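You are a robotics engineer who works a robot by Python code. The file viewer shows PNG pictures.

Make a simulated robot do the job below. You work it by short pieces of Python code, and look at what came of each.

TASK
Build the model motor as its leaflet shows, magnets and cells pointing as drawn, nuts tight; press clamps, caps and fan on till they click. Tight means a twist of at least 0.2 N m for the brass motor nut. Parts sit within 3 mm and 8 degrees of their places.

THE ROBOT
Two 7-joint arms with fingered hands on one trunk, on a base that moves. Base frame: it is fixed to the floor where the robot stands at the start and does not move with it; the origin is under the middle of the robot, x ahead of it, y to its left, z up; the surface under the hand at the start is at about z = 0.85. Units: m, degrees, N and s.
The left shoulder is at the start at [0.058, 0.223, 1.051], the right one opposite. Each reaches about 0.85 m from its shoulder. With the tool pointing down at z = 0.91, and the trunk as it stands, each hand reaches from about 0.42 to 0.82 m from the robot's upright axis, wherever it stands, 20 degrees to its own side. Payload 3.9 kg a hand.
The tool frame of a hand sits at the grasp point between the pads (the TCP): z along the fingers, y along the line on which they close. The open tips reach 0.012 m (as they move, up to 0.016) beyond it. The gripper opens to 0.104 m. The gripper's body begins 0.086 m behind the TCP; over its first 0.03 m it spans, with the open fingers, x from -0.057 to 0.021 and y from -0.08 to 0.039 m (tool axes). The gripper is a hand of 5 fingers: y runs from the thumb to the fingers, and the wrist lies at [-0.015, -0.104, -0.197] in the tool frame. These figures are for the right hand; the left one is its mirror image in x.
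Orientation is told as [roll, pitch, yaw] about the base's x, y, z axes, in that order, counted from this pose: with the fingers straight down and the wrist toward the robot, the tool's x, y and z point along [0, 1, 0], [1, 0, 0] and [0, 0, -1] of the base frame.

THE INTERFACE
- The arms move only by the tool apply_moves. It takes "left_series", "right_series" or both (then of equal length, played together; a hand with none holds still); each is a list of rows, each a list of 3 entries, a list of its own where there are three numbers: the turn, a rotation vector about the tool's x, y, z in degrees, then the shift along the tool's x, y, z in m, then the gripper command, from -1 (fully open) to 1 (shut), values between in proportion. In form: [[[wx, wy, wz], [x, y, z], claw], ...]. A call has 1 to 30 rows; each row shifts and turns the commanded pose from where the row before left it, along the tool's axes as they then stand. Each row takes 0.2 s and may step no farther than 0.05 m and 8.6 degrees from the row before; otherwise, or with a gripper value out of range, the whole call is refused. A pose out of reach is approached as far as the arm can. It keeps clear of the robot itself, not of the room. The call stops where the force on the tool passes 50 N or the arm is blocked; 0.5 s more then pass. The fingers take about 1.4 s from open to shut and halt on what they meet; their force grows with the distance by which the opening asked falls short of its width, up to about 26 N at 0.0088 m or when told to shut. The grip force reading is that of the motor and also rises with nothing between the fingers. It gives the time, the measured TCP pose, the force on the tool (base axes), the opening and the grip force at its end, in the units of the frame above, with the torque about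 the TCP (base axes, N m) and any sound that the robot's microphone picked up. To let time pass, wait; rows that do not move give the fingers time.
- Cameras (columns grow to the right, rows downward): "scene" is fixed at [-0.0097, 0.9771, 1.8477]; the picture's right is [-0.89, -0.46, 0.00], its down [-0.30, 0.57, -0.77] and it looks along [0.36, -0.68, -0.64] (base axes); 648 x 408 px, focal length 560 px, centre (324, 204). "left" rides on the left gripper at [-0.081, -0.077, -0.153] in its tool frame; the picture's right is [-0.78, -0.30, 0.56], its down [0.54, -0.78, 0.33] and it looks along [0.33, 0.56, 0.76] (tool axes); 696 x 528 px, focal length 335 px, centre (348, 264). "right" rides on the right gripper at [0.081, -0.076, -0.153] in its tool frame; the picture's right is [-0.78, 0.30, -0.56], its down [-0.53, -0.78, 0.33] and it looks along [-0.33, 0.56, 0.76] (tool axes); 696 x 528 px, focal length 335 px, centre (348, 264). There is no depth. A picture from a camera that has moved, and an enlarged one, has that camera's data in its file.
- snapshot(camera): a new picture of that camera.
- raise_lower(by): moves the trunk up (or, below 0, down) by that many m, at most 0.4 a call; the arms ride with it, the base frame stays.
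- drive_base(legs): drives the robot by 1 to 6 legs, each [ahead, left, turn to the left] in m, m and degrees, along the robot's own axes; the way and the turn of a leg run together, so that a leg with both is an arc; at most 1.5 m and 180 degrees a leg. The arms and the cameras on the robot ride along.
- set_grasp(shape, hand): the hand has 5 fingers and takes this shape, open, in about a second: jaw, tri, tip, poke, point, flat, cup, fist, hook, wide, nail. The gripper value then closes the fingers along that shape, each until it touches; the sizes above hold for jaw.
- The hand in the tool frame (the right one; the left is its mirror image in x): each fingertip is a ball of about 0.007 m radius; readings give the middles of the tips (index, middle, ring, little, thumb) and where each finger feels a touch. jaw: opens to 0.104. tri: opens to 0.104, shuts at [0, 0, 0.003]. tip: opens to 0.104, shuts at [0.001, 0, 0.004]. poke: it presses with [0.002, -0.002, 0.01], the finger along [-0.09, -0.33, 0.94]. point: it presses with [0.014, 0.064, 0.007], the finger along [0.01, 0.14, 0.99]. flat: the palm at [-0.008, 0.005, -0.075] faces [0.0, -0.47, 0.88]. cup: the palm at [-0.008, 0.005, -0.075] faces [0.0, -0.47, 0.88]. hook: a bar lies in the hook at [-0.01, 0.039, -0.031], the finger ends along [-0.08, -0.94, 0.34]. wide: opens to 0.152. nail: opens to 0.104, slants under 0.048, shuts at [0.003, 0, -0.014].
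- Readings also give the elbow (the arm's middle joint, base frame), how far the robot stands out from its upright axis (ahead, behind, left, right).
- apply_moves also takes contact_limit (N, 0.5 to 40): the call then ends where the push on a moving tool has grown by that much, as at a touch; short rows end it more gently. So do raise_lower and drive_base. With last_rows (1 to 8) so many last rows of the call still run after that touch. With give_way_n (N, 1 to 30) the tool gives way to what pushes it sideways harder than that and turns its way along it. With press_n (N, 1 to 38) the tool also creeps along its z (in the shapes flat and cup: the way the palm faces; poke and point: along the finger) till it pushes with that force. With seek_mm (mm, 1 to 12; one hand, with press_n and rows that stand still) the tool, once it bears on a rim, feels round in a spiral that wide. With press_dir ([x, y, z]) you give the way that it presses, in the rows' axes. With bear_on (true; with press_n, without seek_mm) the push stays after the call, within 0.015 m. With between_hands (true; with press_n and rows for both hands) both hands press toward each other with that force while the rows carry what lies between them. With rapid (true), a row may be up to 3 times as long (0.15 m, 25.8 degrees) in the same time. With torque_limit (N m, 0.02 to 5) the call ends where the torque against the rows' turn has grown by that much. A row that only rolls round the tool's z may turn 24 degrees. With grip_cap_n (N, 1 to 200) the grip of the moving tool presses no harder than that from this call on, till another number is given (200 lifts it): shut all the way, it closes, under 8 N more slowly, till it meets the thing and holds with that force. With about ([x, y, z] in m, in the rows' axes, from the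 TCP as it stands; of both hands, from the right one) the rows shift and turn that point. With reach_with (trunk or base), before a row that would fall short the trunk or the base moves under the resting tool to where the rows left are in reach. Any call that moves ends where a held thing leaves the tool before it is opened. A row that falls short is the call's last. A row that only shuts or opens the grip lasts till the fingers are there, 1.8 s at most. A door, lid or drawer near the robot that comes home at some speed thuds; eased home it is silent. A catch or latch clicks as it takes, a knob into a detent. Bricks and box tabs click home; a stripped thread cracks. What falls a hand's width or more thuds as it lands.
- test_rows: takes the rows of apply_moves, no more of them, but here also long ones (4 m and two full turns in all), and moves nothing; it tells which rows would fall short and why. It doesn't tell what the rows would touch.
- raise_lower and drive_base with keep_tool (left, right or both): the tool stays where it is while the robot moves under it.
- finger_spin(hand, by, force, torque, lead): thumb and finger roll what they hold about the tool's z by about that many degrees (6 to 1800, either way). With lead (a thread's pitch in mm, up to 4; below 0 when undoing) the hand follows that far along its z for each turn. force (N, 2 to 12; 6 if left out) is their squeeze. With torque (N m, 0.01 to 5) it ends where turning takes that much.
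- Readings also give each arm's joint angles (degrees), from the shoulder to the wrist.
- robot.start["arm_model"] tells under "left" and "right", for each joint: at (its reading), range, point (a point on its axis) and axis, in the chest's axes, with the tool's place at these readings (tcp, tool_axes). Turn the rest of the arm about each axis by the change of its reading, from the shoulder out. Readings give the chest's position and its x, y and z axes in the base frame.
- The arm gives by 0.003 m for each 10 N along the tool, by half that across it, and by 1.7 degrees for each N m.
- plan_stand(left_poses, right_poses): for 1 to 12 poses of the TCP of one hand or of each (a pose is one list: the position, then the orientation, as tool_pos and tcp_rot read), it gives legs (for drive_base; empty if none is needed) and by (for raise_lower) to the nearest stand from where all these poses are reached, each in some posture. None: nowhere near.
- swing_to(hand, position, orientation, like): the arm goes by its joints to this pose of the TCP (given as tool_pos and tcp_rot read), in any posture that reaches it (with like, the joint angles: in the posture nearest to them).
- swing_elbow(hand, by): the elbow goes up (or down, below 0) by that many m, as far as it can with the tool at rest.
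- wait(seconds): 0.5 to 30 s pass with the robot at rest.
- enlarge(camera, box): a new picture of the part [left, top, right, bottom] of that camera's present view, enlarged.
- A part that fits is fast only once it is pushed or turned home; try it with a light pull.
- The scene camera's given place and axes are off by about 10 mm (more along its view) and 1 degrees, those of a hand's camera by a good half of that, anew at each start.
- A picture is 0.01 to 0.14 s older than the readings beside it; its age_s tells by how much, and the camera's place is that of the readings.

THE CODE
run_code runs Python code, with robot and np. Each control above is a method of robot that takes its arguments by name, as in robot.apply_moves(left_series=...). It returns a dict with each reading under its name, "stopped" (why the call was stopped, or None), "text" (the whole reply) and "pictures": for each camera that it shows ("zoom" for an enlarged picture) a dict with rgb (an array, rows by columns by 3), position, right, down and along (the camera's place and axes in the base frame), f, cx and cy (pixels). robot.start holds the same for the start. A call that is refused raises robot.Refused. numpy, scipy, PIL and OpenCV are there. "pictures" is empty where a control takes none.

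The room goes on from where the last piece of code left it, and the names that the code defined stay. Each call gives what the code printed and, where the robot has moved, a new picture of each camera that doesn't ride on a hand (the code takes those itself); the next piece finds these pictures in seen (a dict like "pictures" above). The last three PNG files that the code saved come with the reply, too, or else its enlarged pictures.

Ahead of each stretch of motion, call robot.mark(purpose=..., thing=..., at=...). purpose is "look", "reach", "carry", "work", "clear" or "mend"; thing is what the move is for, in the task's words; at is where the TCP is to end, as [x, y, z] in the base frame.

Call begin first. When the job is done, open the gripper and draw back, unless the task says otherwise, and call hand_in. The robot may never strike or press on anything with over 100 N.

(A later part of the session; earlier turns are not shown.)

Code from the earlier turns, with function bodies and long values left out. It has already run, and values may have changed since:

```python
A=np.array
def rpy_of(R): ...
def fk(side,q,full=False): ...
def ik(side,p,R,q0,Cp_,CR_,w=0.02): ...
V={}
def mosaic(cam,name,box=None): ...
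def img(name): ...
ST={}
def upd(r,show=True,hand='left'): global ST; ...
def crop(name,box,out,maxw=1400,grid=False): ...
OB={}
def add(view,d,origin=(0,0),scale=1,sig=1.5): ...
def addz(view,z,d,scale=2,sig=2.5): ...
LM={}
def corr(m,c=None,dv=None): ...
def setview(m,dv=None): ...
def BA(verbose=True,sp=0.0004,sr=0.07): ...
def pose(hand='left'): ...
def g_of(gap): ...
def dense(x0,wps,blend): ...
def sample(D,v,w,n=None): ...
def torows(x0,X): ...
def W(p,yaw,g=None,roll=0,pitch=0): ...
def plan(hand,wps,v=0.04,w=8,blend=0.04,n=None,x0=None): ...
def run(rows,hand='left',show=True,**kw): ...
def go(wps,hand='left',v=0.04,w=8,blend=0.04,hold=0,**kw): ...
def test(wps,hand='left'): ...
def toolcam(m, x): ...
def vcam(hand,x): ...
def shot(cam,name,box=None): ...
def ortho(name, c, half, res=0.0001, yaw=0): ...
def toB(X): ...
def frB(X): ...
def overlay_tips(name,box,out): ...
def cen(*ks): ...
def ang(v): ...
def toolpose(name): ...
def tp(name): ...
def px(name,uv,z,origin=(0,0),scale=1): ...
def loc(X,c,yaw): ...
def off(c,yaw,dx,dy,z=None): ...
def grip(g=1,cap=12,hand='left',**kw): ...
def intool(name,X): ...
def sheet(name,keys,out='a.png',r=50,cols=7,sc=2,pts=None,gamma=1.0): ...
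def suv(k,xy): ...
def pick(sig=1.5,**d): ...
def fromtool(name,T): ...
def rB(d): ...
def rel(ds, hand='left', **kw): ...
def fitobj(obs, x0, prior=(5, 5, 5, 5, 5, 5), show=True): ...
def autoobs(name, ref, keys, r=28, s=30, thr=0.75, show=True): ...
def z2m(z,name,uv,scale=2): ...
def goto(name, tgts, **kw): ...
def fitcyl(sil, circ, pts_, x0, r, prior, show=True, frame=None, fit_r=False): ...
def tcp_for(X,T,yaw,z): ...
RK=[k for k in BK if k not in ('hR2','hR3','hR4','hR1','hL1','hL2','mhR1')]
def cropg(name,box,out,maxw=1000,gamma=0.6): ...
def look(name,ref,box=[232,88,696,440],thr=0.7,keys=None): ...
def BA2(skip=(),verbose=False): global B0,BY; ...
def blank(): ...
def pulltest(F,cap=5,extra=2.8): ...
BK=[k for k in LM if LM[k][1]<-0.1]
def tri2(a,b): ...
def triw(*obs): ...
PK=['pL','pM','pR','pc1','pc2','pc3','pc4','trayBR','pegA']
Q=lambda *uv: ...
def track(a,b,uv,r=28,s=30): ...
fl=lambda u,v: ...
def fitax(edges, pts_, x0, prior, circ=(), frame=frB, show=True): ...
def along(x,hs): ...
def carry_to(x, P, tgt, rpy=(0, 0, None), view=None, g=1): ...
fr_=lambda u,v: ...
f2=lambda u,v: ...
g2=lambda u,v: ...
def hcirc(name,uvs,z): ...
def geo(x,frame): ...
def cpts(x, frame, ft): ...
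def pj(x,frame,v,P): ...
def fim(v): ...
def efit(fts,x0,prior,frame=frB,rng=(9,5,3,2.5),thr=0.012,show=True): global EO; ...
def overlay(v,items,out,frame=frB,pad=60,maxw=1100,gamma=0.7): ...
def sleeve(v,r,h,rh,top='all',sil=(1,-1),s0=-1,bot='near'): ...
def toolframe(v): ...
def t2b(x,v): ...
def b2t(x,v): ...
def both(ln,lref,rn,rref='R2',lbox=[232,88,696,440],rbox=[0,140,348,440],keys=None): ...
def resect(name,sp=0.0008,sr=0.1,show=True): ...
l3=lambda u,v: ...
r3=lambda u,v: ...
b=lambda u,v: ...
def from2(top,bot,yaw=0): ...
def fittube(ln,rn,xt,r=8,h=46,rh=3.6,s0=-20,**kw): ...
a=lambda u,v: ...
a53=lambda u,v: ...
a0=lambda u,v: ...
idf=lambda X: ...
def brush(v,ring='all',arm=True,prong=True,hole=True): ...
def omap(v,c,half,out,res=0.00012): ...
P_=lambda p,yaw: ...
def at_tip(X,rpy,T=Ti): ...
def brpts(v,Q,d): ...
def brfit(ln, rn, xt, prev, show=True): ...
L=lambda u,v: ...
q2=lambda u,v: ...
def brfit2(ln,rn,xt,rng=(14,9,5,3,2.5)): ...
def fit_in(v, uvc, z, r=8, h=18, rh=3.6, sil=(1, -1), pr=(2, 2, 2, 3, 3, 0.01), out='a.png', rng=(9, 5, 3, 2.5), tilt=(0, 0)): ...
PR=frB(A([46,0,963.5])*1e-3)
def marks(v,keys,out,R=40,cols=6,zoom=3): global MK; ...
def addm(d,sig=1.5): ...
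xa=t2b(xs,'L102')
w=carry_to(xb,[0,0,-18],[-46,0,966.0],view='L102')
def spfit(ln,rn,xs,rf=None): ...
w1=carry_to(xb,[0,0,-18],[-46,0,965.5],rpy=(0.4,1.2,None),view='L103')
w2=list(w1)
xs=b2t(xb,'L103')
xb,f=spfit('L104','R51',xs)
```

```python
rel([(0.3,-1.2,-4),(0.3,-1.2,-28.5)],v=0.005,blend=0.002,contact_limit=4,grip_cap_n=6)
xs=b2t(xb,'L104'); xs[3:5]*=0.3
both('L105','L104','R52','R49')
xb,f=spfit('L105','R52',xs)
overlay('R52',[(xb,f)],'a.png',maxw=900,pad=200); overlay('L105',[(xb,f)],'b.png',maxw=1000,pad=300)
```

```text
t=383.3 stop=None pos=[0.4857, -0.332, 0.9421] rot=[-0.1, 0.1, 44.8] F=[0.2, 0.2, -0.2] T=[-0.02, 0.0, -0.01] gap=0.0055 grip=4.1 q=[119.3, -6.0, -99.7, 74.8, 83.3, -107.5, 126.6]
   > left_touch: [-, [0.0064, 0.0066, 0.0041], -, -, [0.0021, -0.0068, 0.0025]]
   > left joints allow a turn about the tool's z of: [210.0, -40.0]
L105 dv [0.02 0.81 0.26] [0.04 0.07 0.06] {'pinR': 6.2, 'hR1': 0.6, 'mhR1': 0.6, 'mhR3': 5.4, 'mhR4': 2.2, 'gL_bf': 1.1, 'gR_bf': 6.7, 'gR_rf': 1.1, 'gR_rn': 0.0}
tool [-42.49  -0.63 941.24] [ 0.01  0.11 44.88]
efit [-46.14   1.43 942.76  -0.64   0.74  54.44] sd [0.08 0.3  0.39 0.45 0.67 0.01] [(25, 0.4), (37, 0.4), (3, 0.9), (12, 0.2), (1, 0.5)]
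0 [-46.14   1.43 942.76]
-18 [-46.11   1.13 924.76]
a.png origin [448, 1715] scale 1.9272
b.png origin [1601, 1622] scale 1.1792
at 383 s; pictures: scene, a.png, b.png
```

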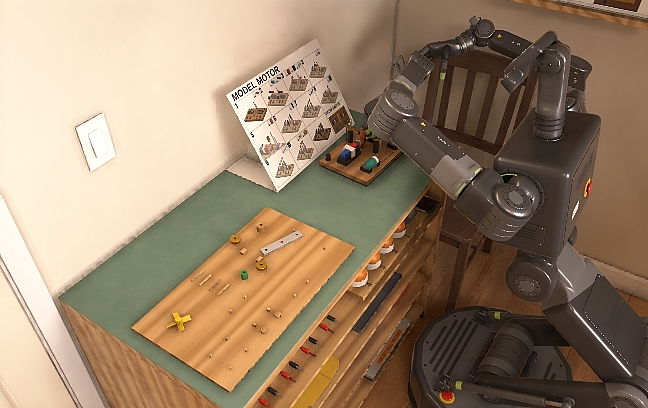

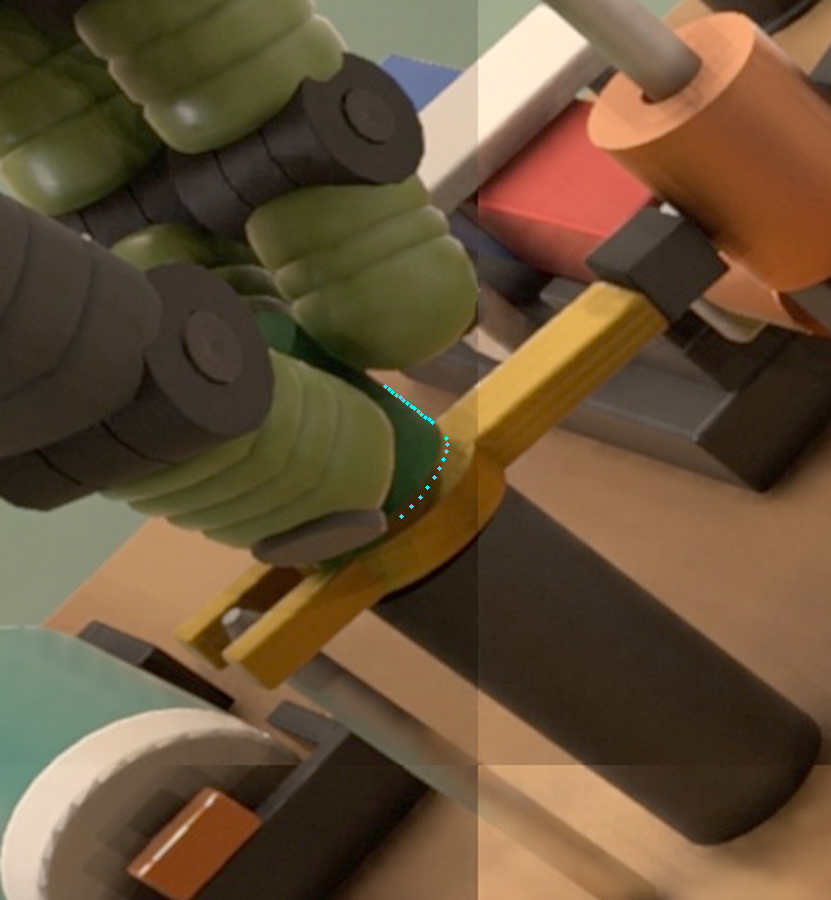

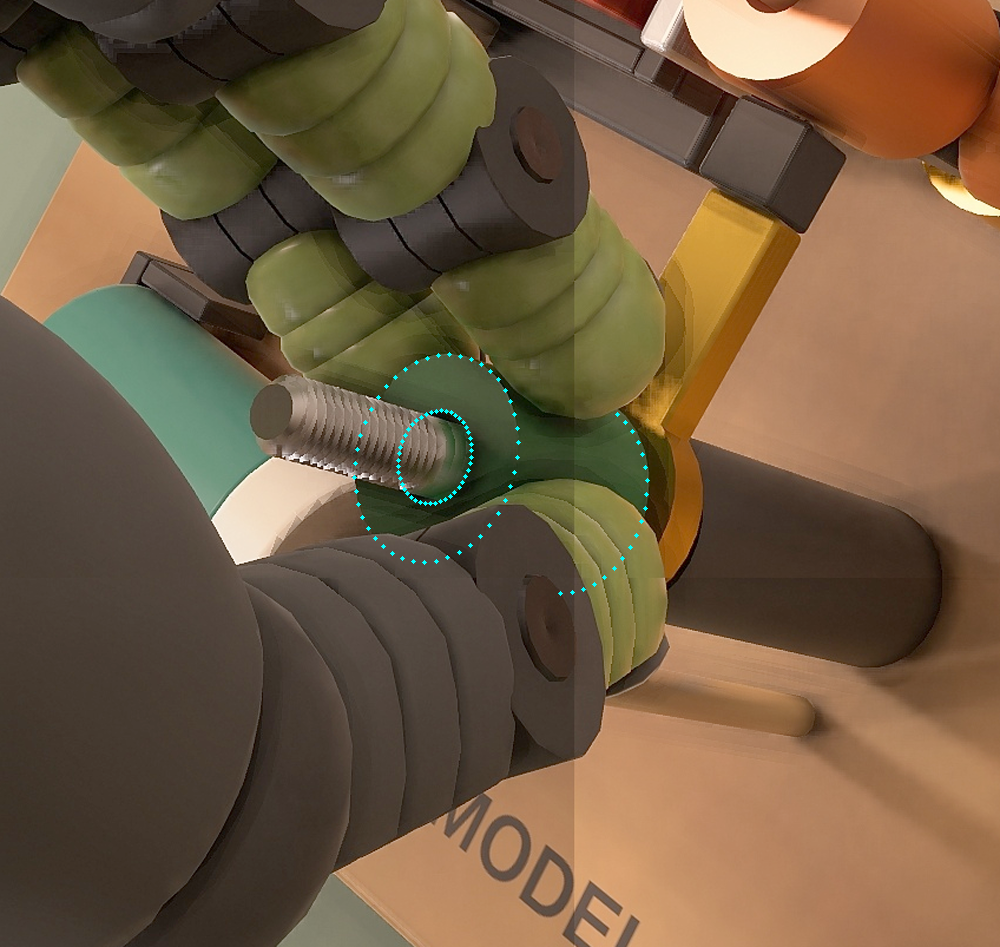

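```python
rel([(0,-0.4,-5.0)],v=0.0015,contact_limit=2.5,grip_cap_n=6)
xs=b2t(xb,'L105')
both('L106','L105','R53','R49')
xb,f=spfit('L106','R53',xs)
overlay('R53',[(xb,f)],'a.png',maxw=900,pad=250); overlay('L106',[(xb,f)],'b.png',maxw=1000,pad=300)
```

```text
t=384.9 stop=stopped in row 5 (left hand): the force on the tool changed by as much as was asked; the commanded pose now lies on the row's line, as far along as the tool got pos=[0.487, -0.3336, 0.9395] rot=[-0.1, 0.1, 44.8] F=[-0.3, -0.5, 0.7] T=[0.03, -0.01, 0.0] gap=0.0062 grip=5.9 q=[119.0, -6.3, -99.8, 74.4, 83.1, -107.3, 126.6]
   > left_touch: [[-0.0027, 0.002, 0.0029], [0.0078, 0.0072, 0.0044], -, -, [0.0024, -0.0069, 0.0028]]
   > left joints allow a turn about the tool's z of: [210.0, -40.0]
   > stopped in row 5 (left hand): the force on the tool changed by as much as was asked; the commanded pose now lies on the row's line, as far along as the tool got
L106 dv [-0.35  0.52 -0.34] [0.03 0.1  0.07] {'pinR': 6.4, 'hR1': 0.3, 'mhR1': 1.2, 'mhR3': 4.3, 'mhR4': 2.0, 'gL_bf': 1.3, 'gR_bf': 7.4, 'gR_rf': 1.1, 'gR_rn': 0.4}
tool [-41.89  -2.12 938.28] [-0.01  0.13 44.87]
efit [-45.6    0.65 940.1    0.11   1.04  54.43] sd [0.11 0.41 0.53 0.44 0.95 0.01] [(23, 0.7), (37, 0.2), (5, 0.6), (11, 0.3), (1, 1.7)]
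0 [-45.6    0.65 940.1 ]
-18 [-45.82   0.4  922.11]
a.png origin [411, 1673] scale 1.5873
b.png origin [1594, 1619] scale 1.1806
at 385 s; pictures: scene, a.png, b.png
```

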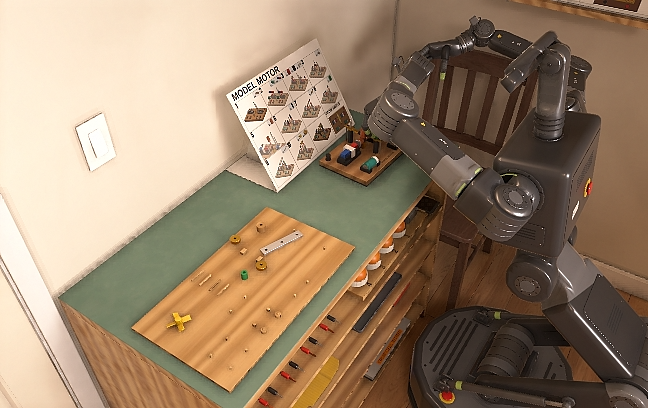

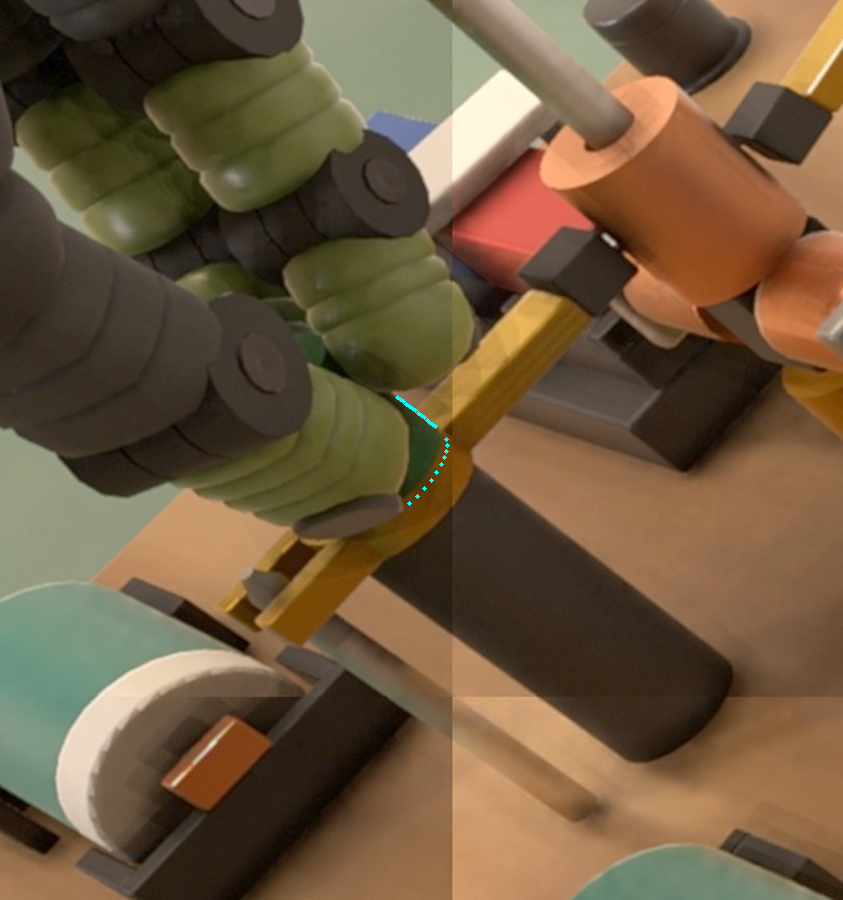

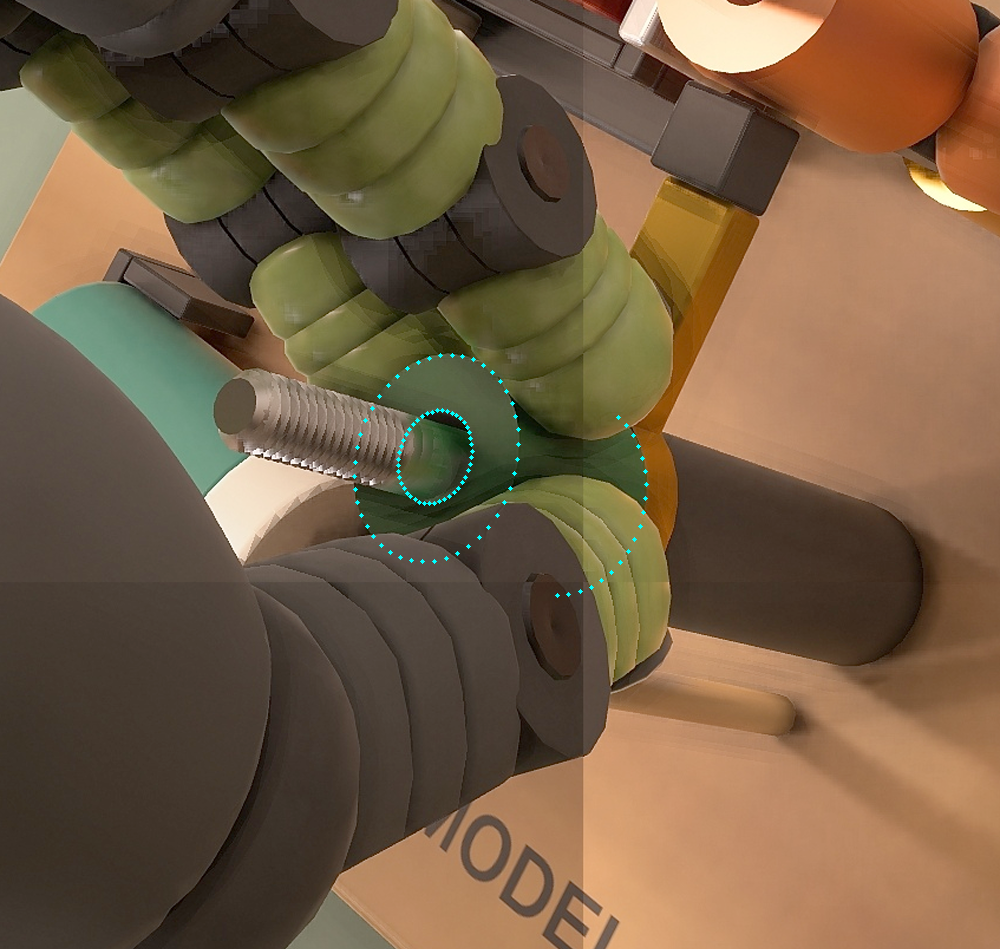

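```python
p=pose(); G1=A([0.5614,0.2632,0.8772])
robot.mark(purpose='clear',thing='green spacer',at=[float(p[0]),float(p[1]),0.99])
grip(g_of(0.027),6)
h=tcp_for(G1,[0.001,0.0005,0],-30,0.903)
go([W(p[:3]+[-0.001,0,0.05],45,g_of(0.028))],v=0.015,contact_limit=4)
robot.mark(purpose='reach',thing='green spacer',at=[float(h[0]),float(h[1]),0.874])
shot('right','R54',[0,140,348,440])
go([W([0.49,-0.29,1.0],40,g_of(0.030)),W([0.53,0.0,0.99],0,g_of(0.031)),W(h+[0,-0.02,0.03],-28,g_of(0.031)),W(h,-30,g_of(0.031))],v=0.04,blend=0.04)
print(h); LE=pose()[:3]-h; print(LE)
shot('left','L107',[232,88,696,440]); crop('L107',[1500,700,4176,2640],'a.png',1400); crop('R54',[150,1200,1250,2200],'b.png',1000)
```

```text
t=386.6 stop=None pos=[0.487, -0.3336, 0.9393] rot=[-0.1, 0.1, 44.8] F=[0.5, 0.0, -0.1] T=[-0.01, -0.03, 0.02] gap=0.0268 grip=0.1 q=[119.0, -6.3, -99.8, 74.5, 83.1, -107.3, 126.7]
   > left joints allow a turn about the tool's z of: [210.0, -40.0]
t=389.0 stop=None pos=[0.4847, -0.3328, 0.9883] rot=[-0.1, 0.1, 44.8] F=[0.0, -0.3, -0.3] T=[0.01, 0.0, 0.0] gap=0.0268 grip=0.0 q=[123.0, -6.5, -96.3, 71.6, 84.7, -111.0, 122.8]
   > left joints allow a turn about the tool's z of: [200.0, -30.0]
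t=393.8 stop=None pos=[0.5585, 0.2633, 0.9044] rot=[0.0, 0.1, -30.0] F=[0.8, 0.0, 0.5] T=[0.03, 0.01, 0.01] gap=0.0301 grip=0.1 q=[116.1, 79.0, -103.0, 71.7, 112.0, -63.0, -34.9]
   > left joints allow a turn about the tool's z of: [50.0, -180.0]
[0.5605 0.2626 0.903 ]
[-0.002   0.0007  0.0014]
a.png origin [1500, 700] scale 0.5232
b.png origin [150, 1200] scale 0.9091
at 394 s; pictures: scene, a.png, b.png
```

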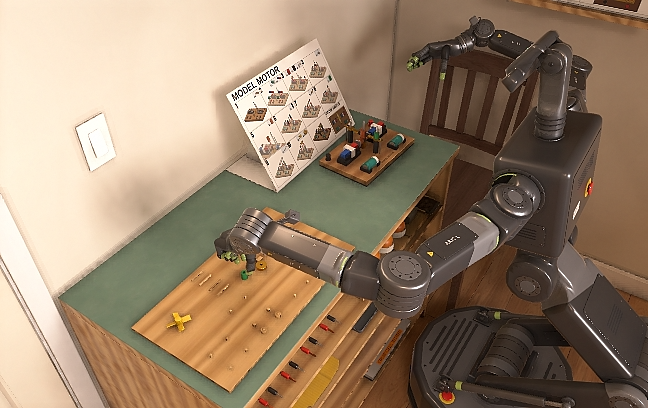

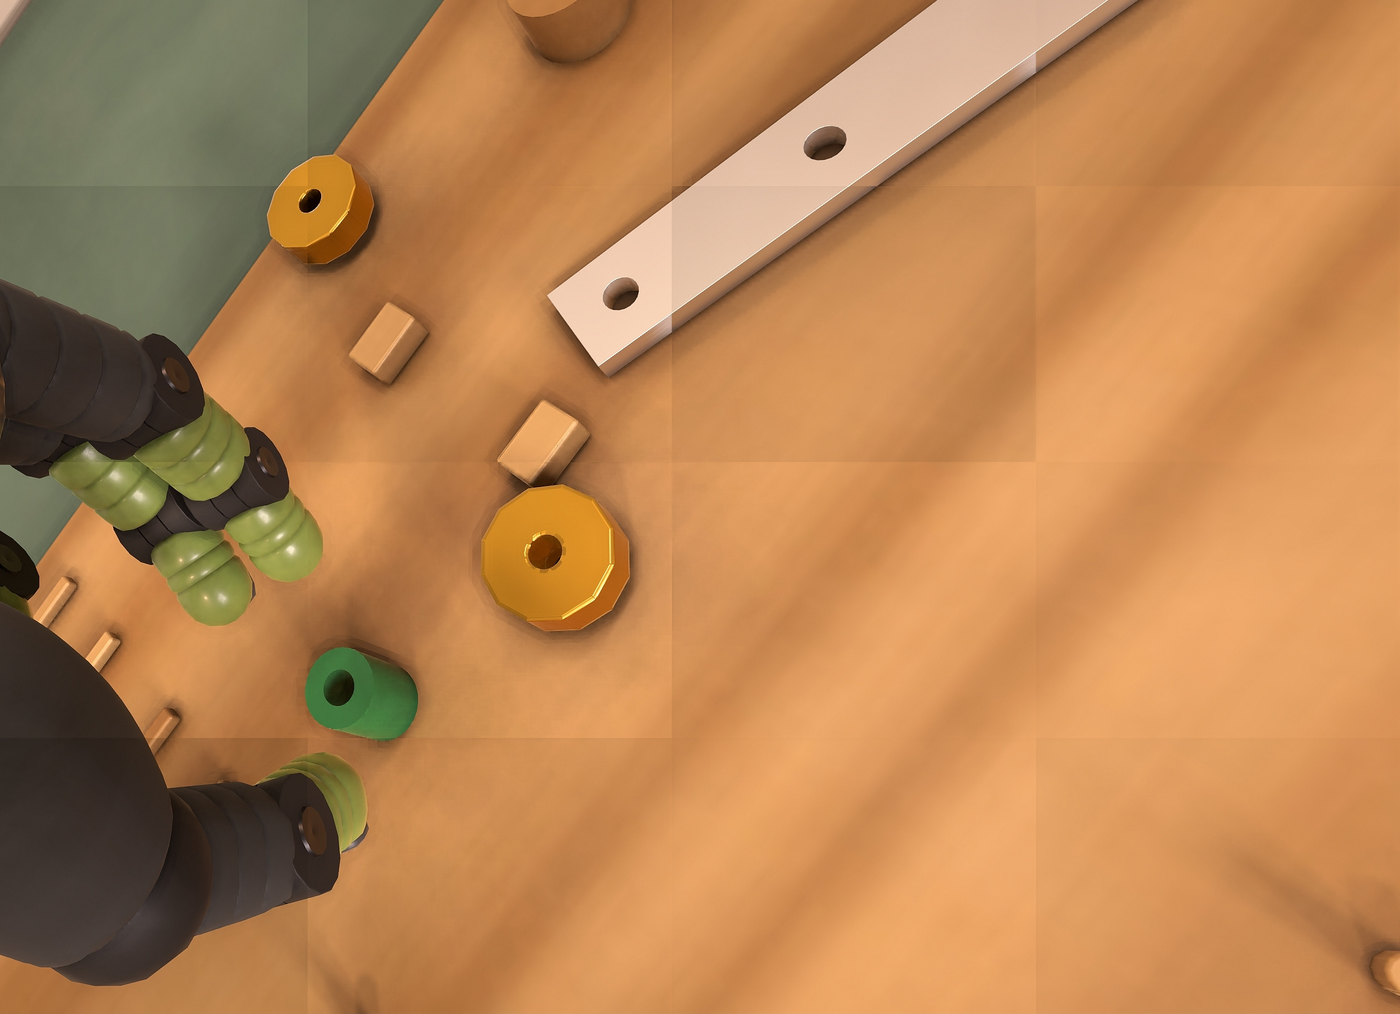

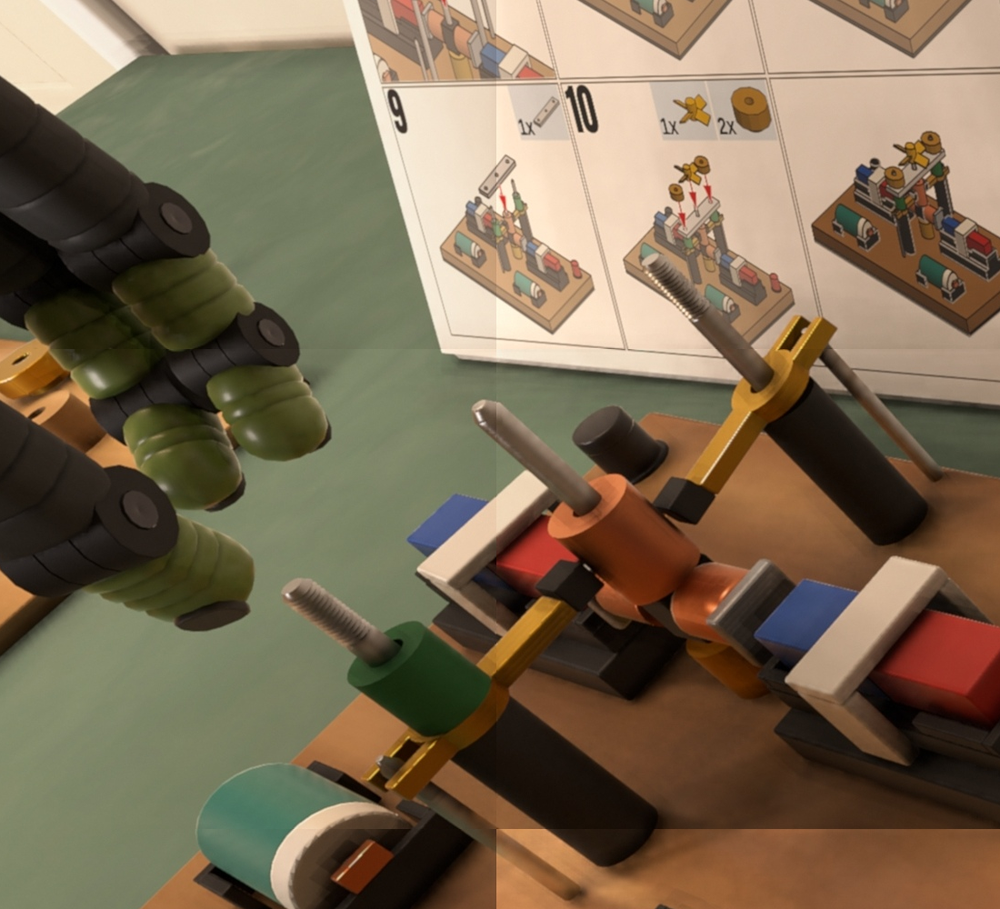

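```python
print(PK); print({k:np.round(LM[k],4).tolist() for k in PK if k in LM})
xs=fit_in('L107',(1500+339/0.5232,700+687/0.5232),-27,pr=(3,3,3,0.3,0.3,0.01))
marks('L107',[k for k in PK if k in LM],'b.png')
```

```text
['pL', 'pM', 'pR', 'pc1', 'pc2', 'pc3', 'pc4', 'trayBR', 'pegA']
{'pL': [0.5616, 0.1659, 0.8652], 'pM': [0.541, 0.1247, 0.8651], 'pR': [0.5206, 0.0836, 0.8649], 'pc1': [0.5766, 0.1716, 0.8651], 'pc2': [0.525, 0.0681, 0.8647], 'pc3': [0.5055, 0.0779, 0.8646], 'pc4': [0.5571, 0.1814, 0.8651], 'trayBR': [0.6493, 0.0208, 0.8594], 'pegA': [0.5353, 0.0726, 0.8664]}
efit [  3.16   1.73 -27.56  -0.02  -0.02  -0.  ] sd [0.21 0.24 0.48 0.21 0.2  0.01] [(40, 0.1), (42, 0.1), (12, 0.4), (11, 0.2), (19, 0.1)]
a.png origin [1933, 1788] scale 1.7442
at 394 s; pictures: a.png, b.png
```

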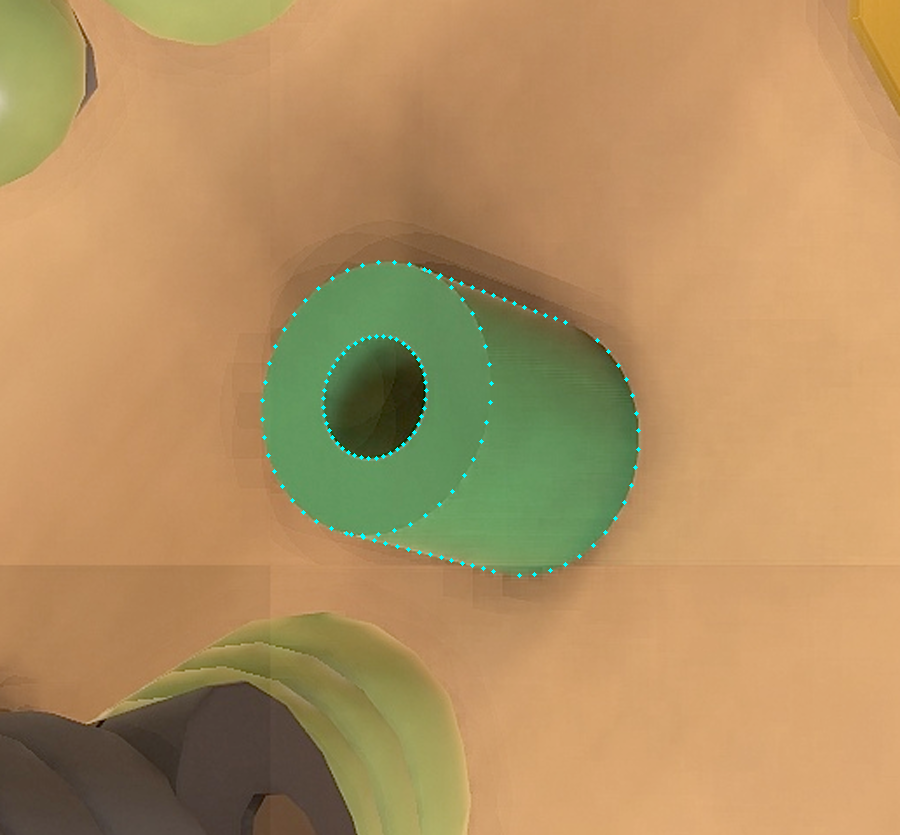

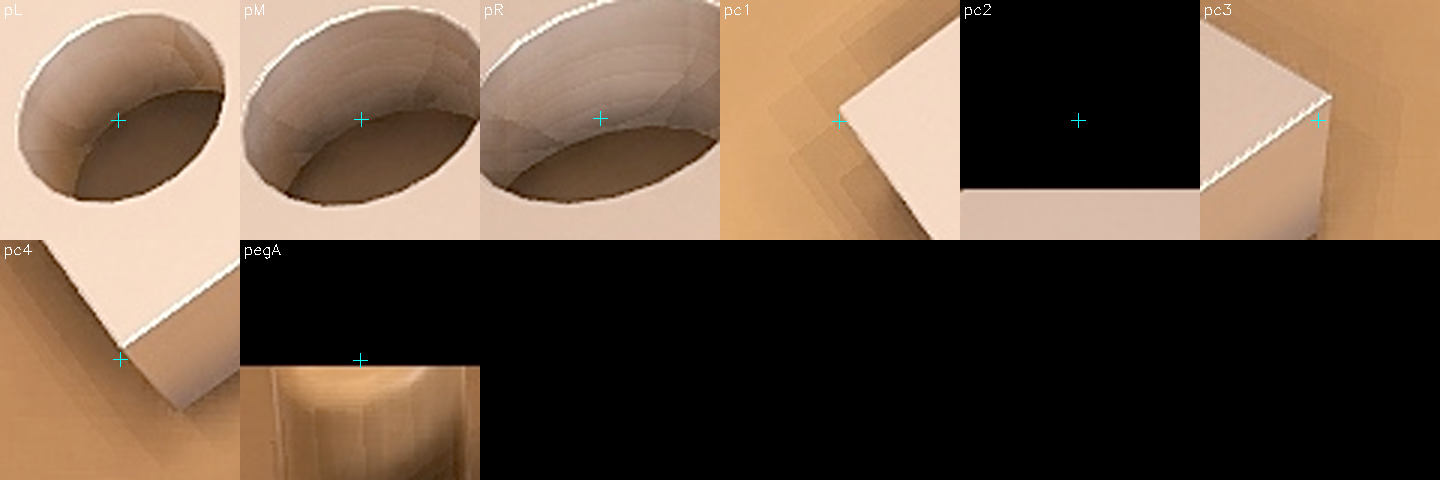

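```python
addm({'pL':(121,107),'pM':(361,104),'pc1':(840,106),'pc3':(1332,96),'pc4':(121,346)}); resect('L107')
p=pose(); q=off(p[:3],p[5],(xs[0]+0.2)*1e-3,(xs[1]-1.8)*1e-3,p[2]+(xs[2]-2.0)*1e-3)+0.4*LE
go([W(q,-30,g_of(0.026))],v=0.012,contact_limit=4); print(q)
shot('left','L108',[232,176,580,440]); 
xs=fit_in('L108',pj(A([-0.2,1.8,2,0,0,0]),toolframe('L108'),'L108',A([[0,0,0.]]))[0],2,pr=(3,3,3,0.3,0.3,0.01),rng=(20,14,9,5,3,2.5))
```

```text
L107 dv [ 0.07  0.14 -0.57] [0.03 0.   0.02] {'pL': 0.5, 'pM': 1.6, 'pc1': 0.5, 'pc3': 0.8, 'pc4': 0.1}
t=395.5 stop=None pos=[0.5605, 0.2594, 0.8748] rot=[0.0, 0.1, -30.0] F=[-0.1, 0.5, 0.6] T=[0.03, 0.01, 0.0] gap=0.0262 grip=0.1 q=[112.0, 79.0, -103.5, 72.1, 113.4, -58.6, -36.3]
   > left joints allow a turn about the tool's z of: [50.0, -180.0]
[0.5606 0.2618 0.8754]
efit [ 0.11  1.77  1.91 -0.03  0.01  0.  ] sd [0.18 0.21 0.36 0.2  0.2  0.01] [(35, 0.2), (38, 0.1), (13, 0.2), (14, 0.2), (16, 0.1)]
a.png origin [1766, 1754] scale 1.6453
at 396 s; pictures: scene, a.png
```

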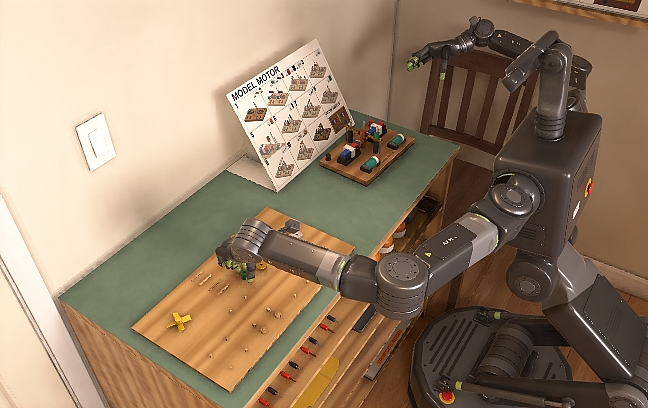

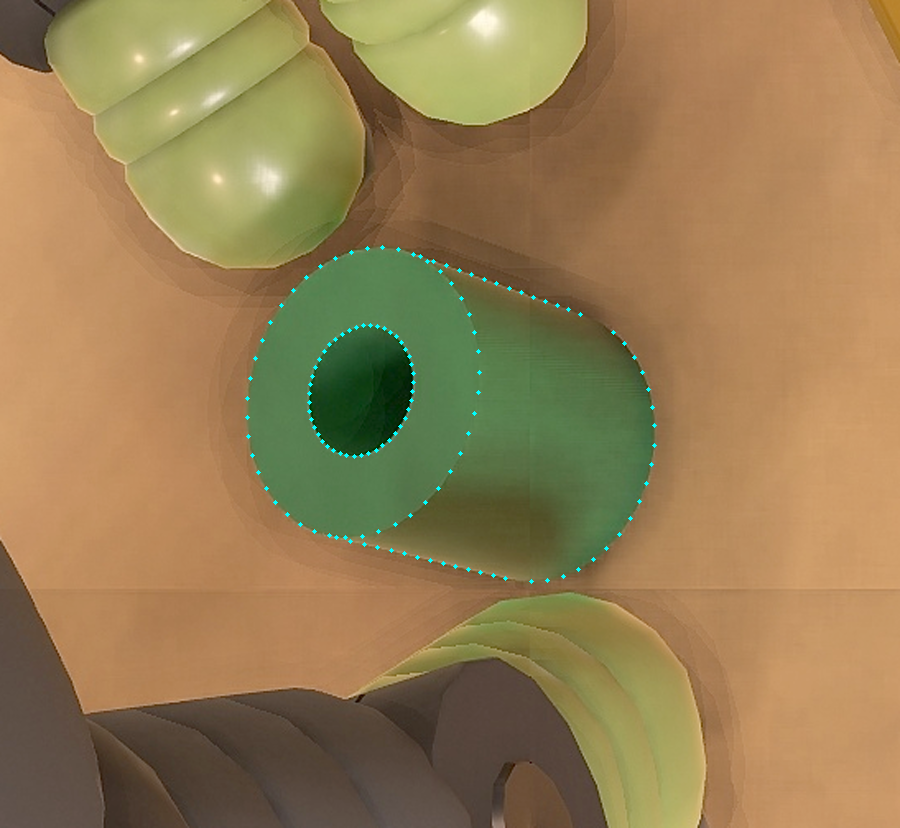

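```python
grip(1,6); print(ST['left_fingertips'])
shot('left','L109',[232,176,580,440]); 
xs=fit_in('L109',pj(A([-0.3,2.5,2,0,0,0]),toolframe('L109'),'L109',A([[0,0,0.]]))[0],2,pr=(2,2,1,2,2,0.01),sil=(),rng=(20,14,9,5,3,2.5))
print(np.round(tp('L67'),4), np.round(V['L67']['x'],4))
```

```text
t=396.9 stop=None pos=[0.5603, 0.2595, 0.8749] rot=[0.1, 0.0, -29.9] F=[-0.1, -0.6, -0.5] T=[0.0, 0.02, -0.01] gap=0.0079 grip=3.3 q=[112.0, 79.0, -103.5, 72.1, 113.4, -58.6, -36.2]
   > left_touch: [[-0.0031, 0.0039, 0.0037], [0.0073, 0.0057, 0.0038], -, -, [0.001, -0.0079, 0.0027]]
   > left joints allow a turn about the tool's z of: [50.0, -180.0]
[[-0.0082, 0.0063, 0.0042], [0.0079, 0.0107, 0.0042], [0.025, -0.0067, -0.0561], [0.0364, -0.0085, -0.063], [0.0005, -0.0143, 0.0032]]
efit [-1.18  2.98  2.12 -1.05  0.26 -0.  ] sd [0.21 0.25 0.41 0.32 0.47 0.01] [(34, 0.1), (44, 0.1), (9, 0.1)]
a.png origin [1759, 1772] scale 1.6393
[  0.5664  -0.3459   1.0091  -0.9829  -1.6484 -95.0397] [  0.5655  -0.3449   1.0098  -1.1     -1.7    -95.    ]
at 397 s; pictures: scene, a.png
```

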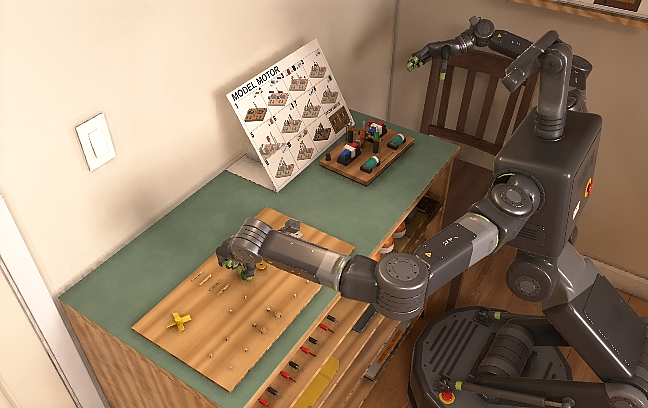

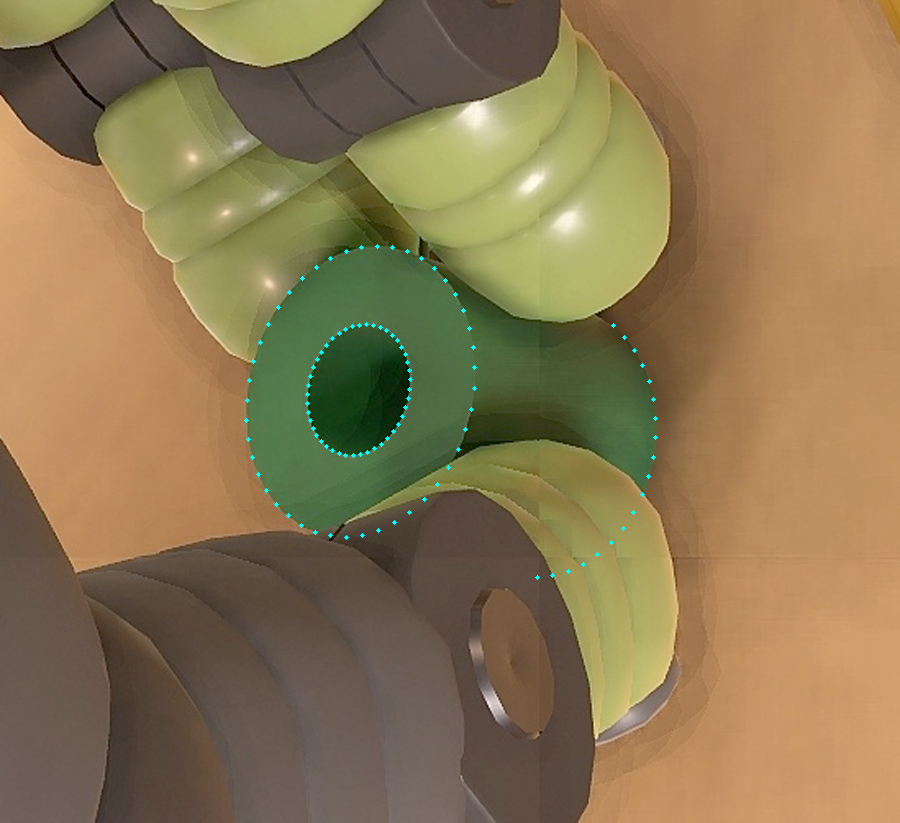

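```python
p=pose(); T=A([xs[1],xs[0],0])*1e-3
tg=tcp_for(PR,T,-95,0.9635+0.012+0.018-0.002)
robot.mark(purpose='carry',thing='green spacer',at=[float(a) for a in tcp_for(PR,T,-95,0.9388)])
wps=[W(p[:3]+[0,0,0.035],-30,1),W([0.555,0.17,0.975],-42,1),W([0.555,-0.22,1.015],-86,1),W(tg+[0,0,0.008],-95,1),W(tg,-95,1)]
go(wps,v=0.04,blend=0.03,grip_cap_n=6)
LE=pose()[:3]-tg; print(tg,LE, ST['left_fingertips'])
shot('left','L110',[232,88,696,440]); autoobs('L110','L67',BK,r=40,s=60,thr=0.7); resect('L110')
shot('right','R55',[0,140,348,440]); autoobs('R55','R49',RK,r=40,s=45,thr=0.7,show=False); resect('R55')
crop('L110',[1500,700,4176,2640],'a.png',1400); marks('L110',BK,'b.png'); crop('R55',[400,1000,1400,2000],'c.png',1000)
```

```text
t=401.8 stop=None pos=[0.571, -0.3432, 0.9943] rot=[0.2, -0.1, -94.7] F=[0.7, 0.3, 0.2] T=[-0.01, 0.0, 0.03] gap=0.0072 grip=6.3 q=[113.9, 4.0, -93.1, 42.7, 129.5, -74.5, -50.3]
   > left_touch: [[-0.003, 0.0033, 0.0032], [0.0068, 0.0053, 0.004], -, -, [0.002, -0.0067, 0.0026]]
   > left joints allow a turn about the tool's z of: [10.0, -110.0]
[ 0.5688 -0.3457  0.9915] [0.0022 0.0025 0.0028] [[-0.0086, 0.0047, 0.0022], [0.009, 0.0101, 0.0042], [0.025, -0.0051, -0.0654], [0.0369, -0.0061, -0.0704], [-0.0004, -0.013, 0.0016]]
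ncc {'pinF': 0.44, 'pinR': 0.35, 'postF': 0.91, 'bBR': 0.93, 'gL_rf': 0.95, 'gL_rn': 0.96, 'gR_bf': 0.94, 'gR_rf': 0.85, 'gR_rn': 0.83}
L110 dv [ 0.46 -0.09  2.57] [ 0.03 -0.03 -0.02] {'postF': 1.0, 'bBR': 5.4, 'gL_rf': 3.3, 'gL_rn': 6.3, 'gR_bf': 3.0, 'gR_rf': 3.2, 'gR_rn': 3.8}
R55 dv [ 0.24  0.31 -2.56] [-0.03  0.    0.07] {'bFL': 1.7, 'hL4': 2.5, 'postF': 0.7, 'postR': 0.4, 'bBR': 1.0, 'mhR2': 0.8}
a.png origin [1500, 700] scale 0.5232
c.png origin [400, 1000] scale 1.0
at 402 s; pictures: scene, a.png, b.png, c.png
```

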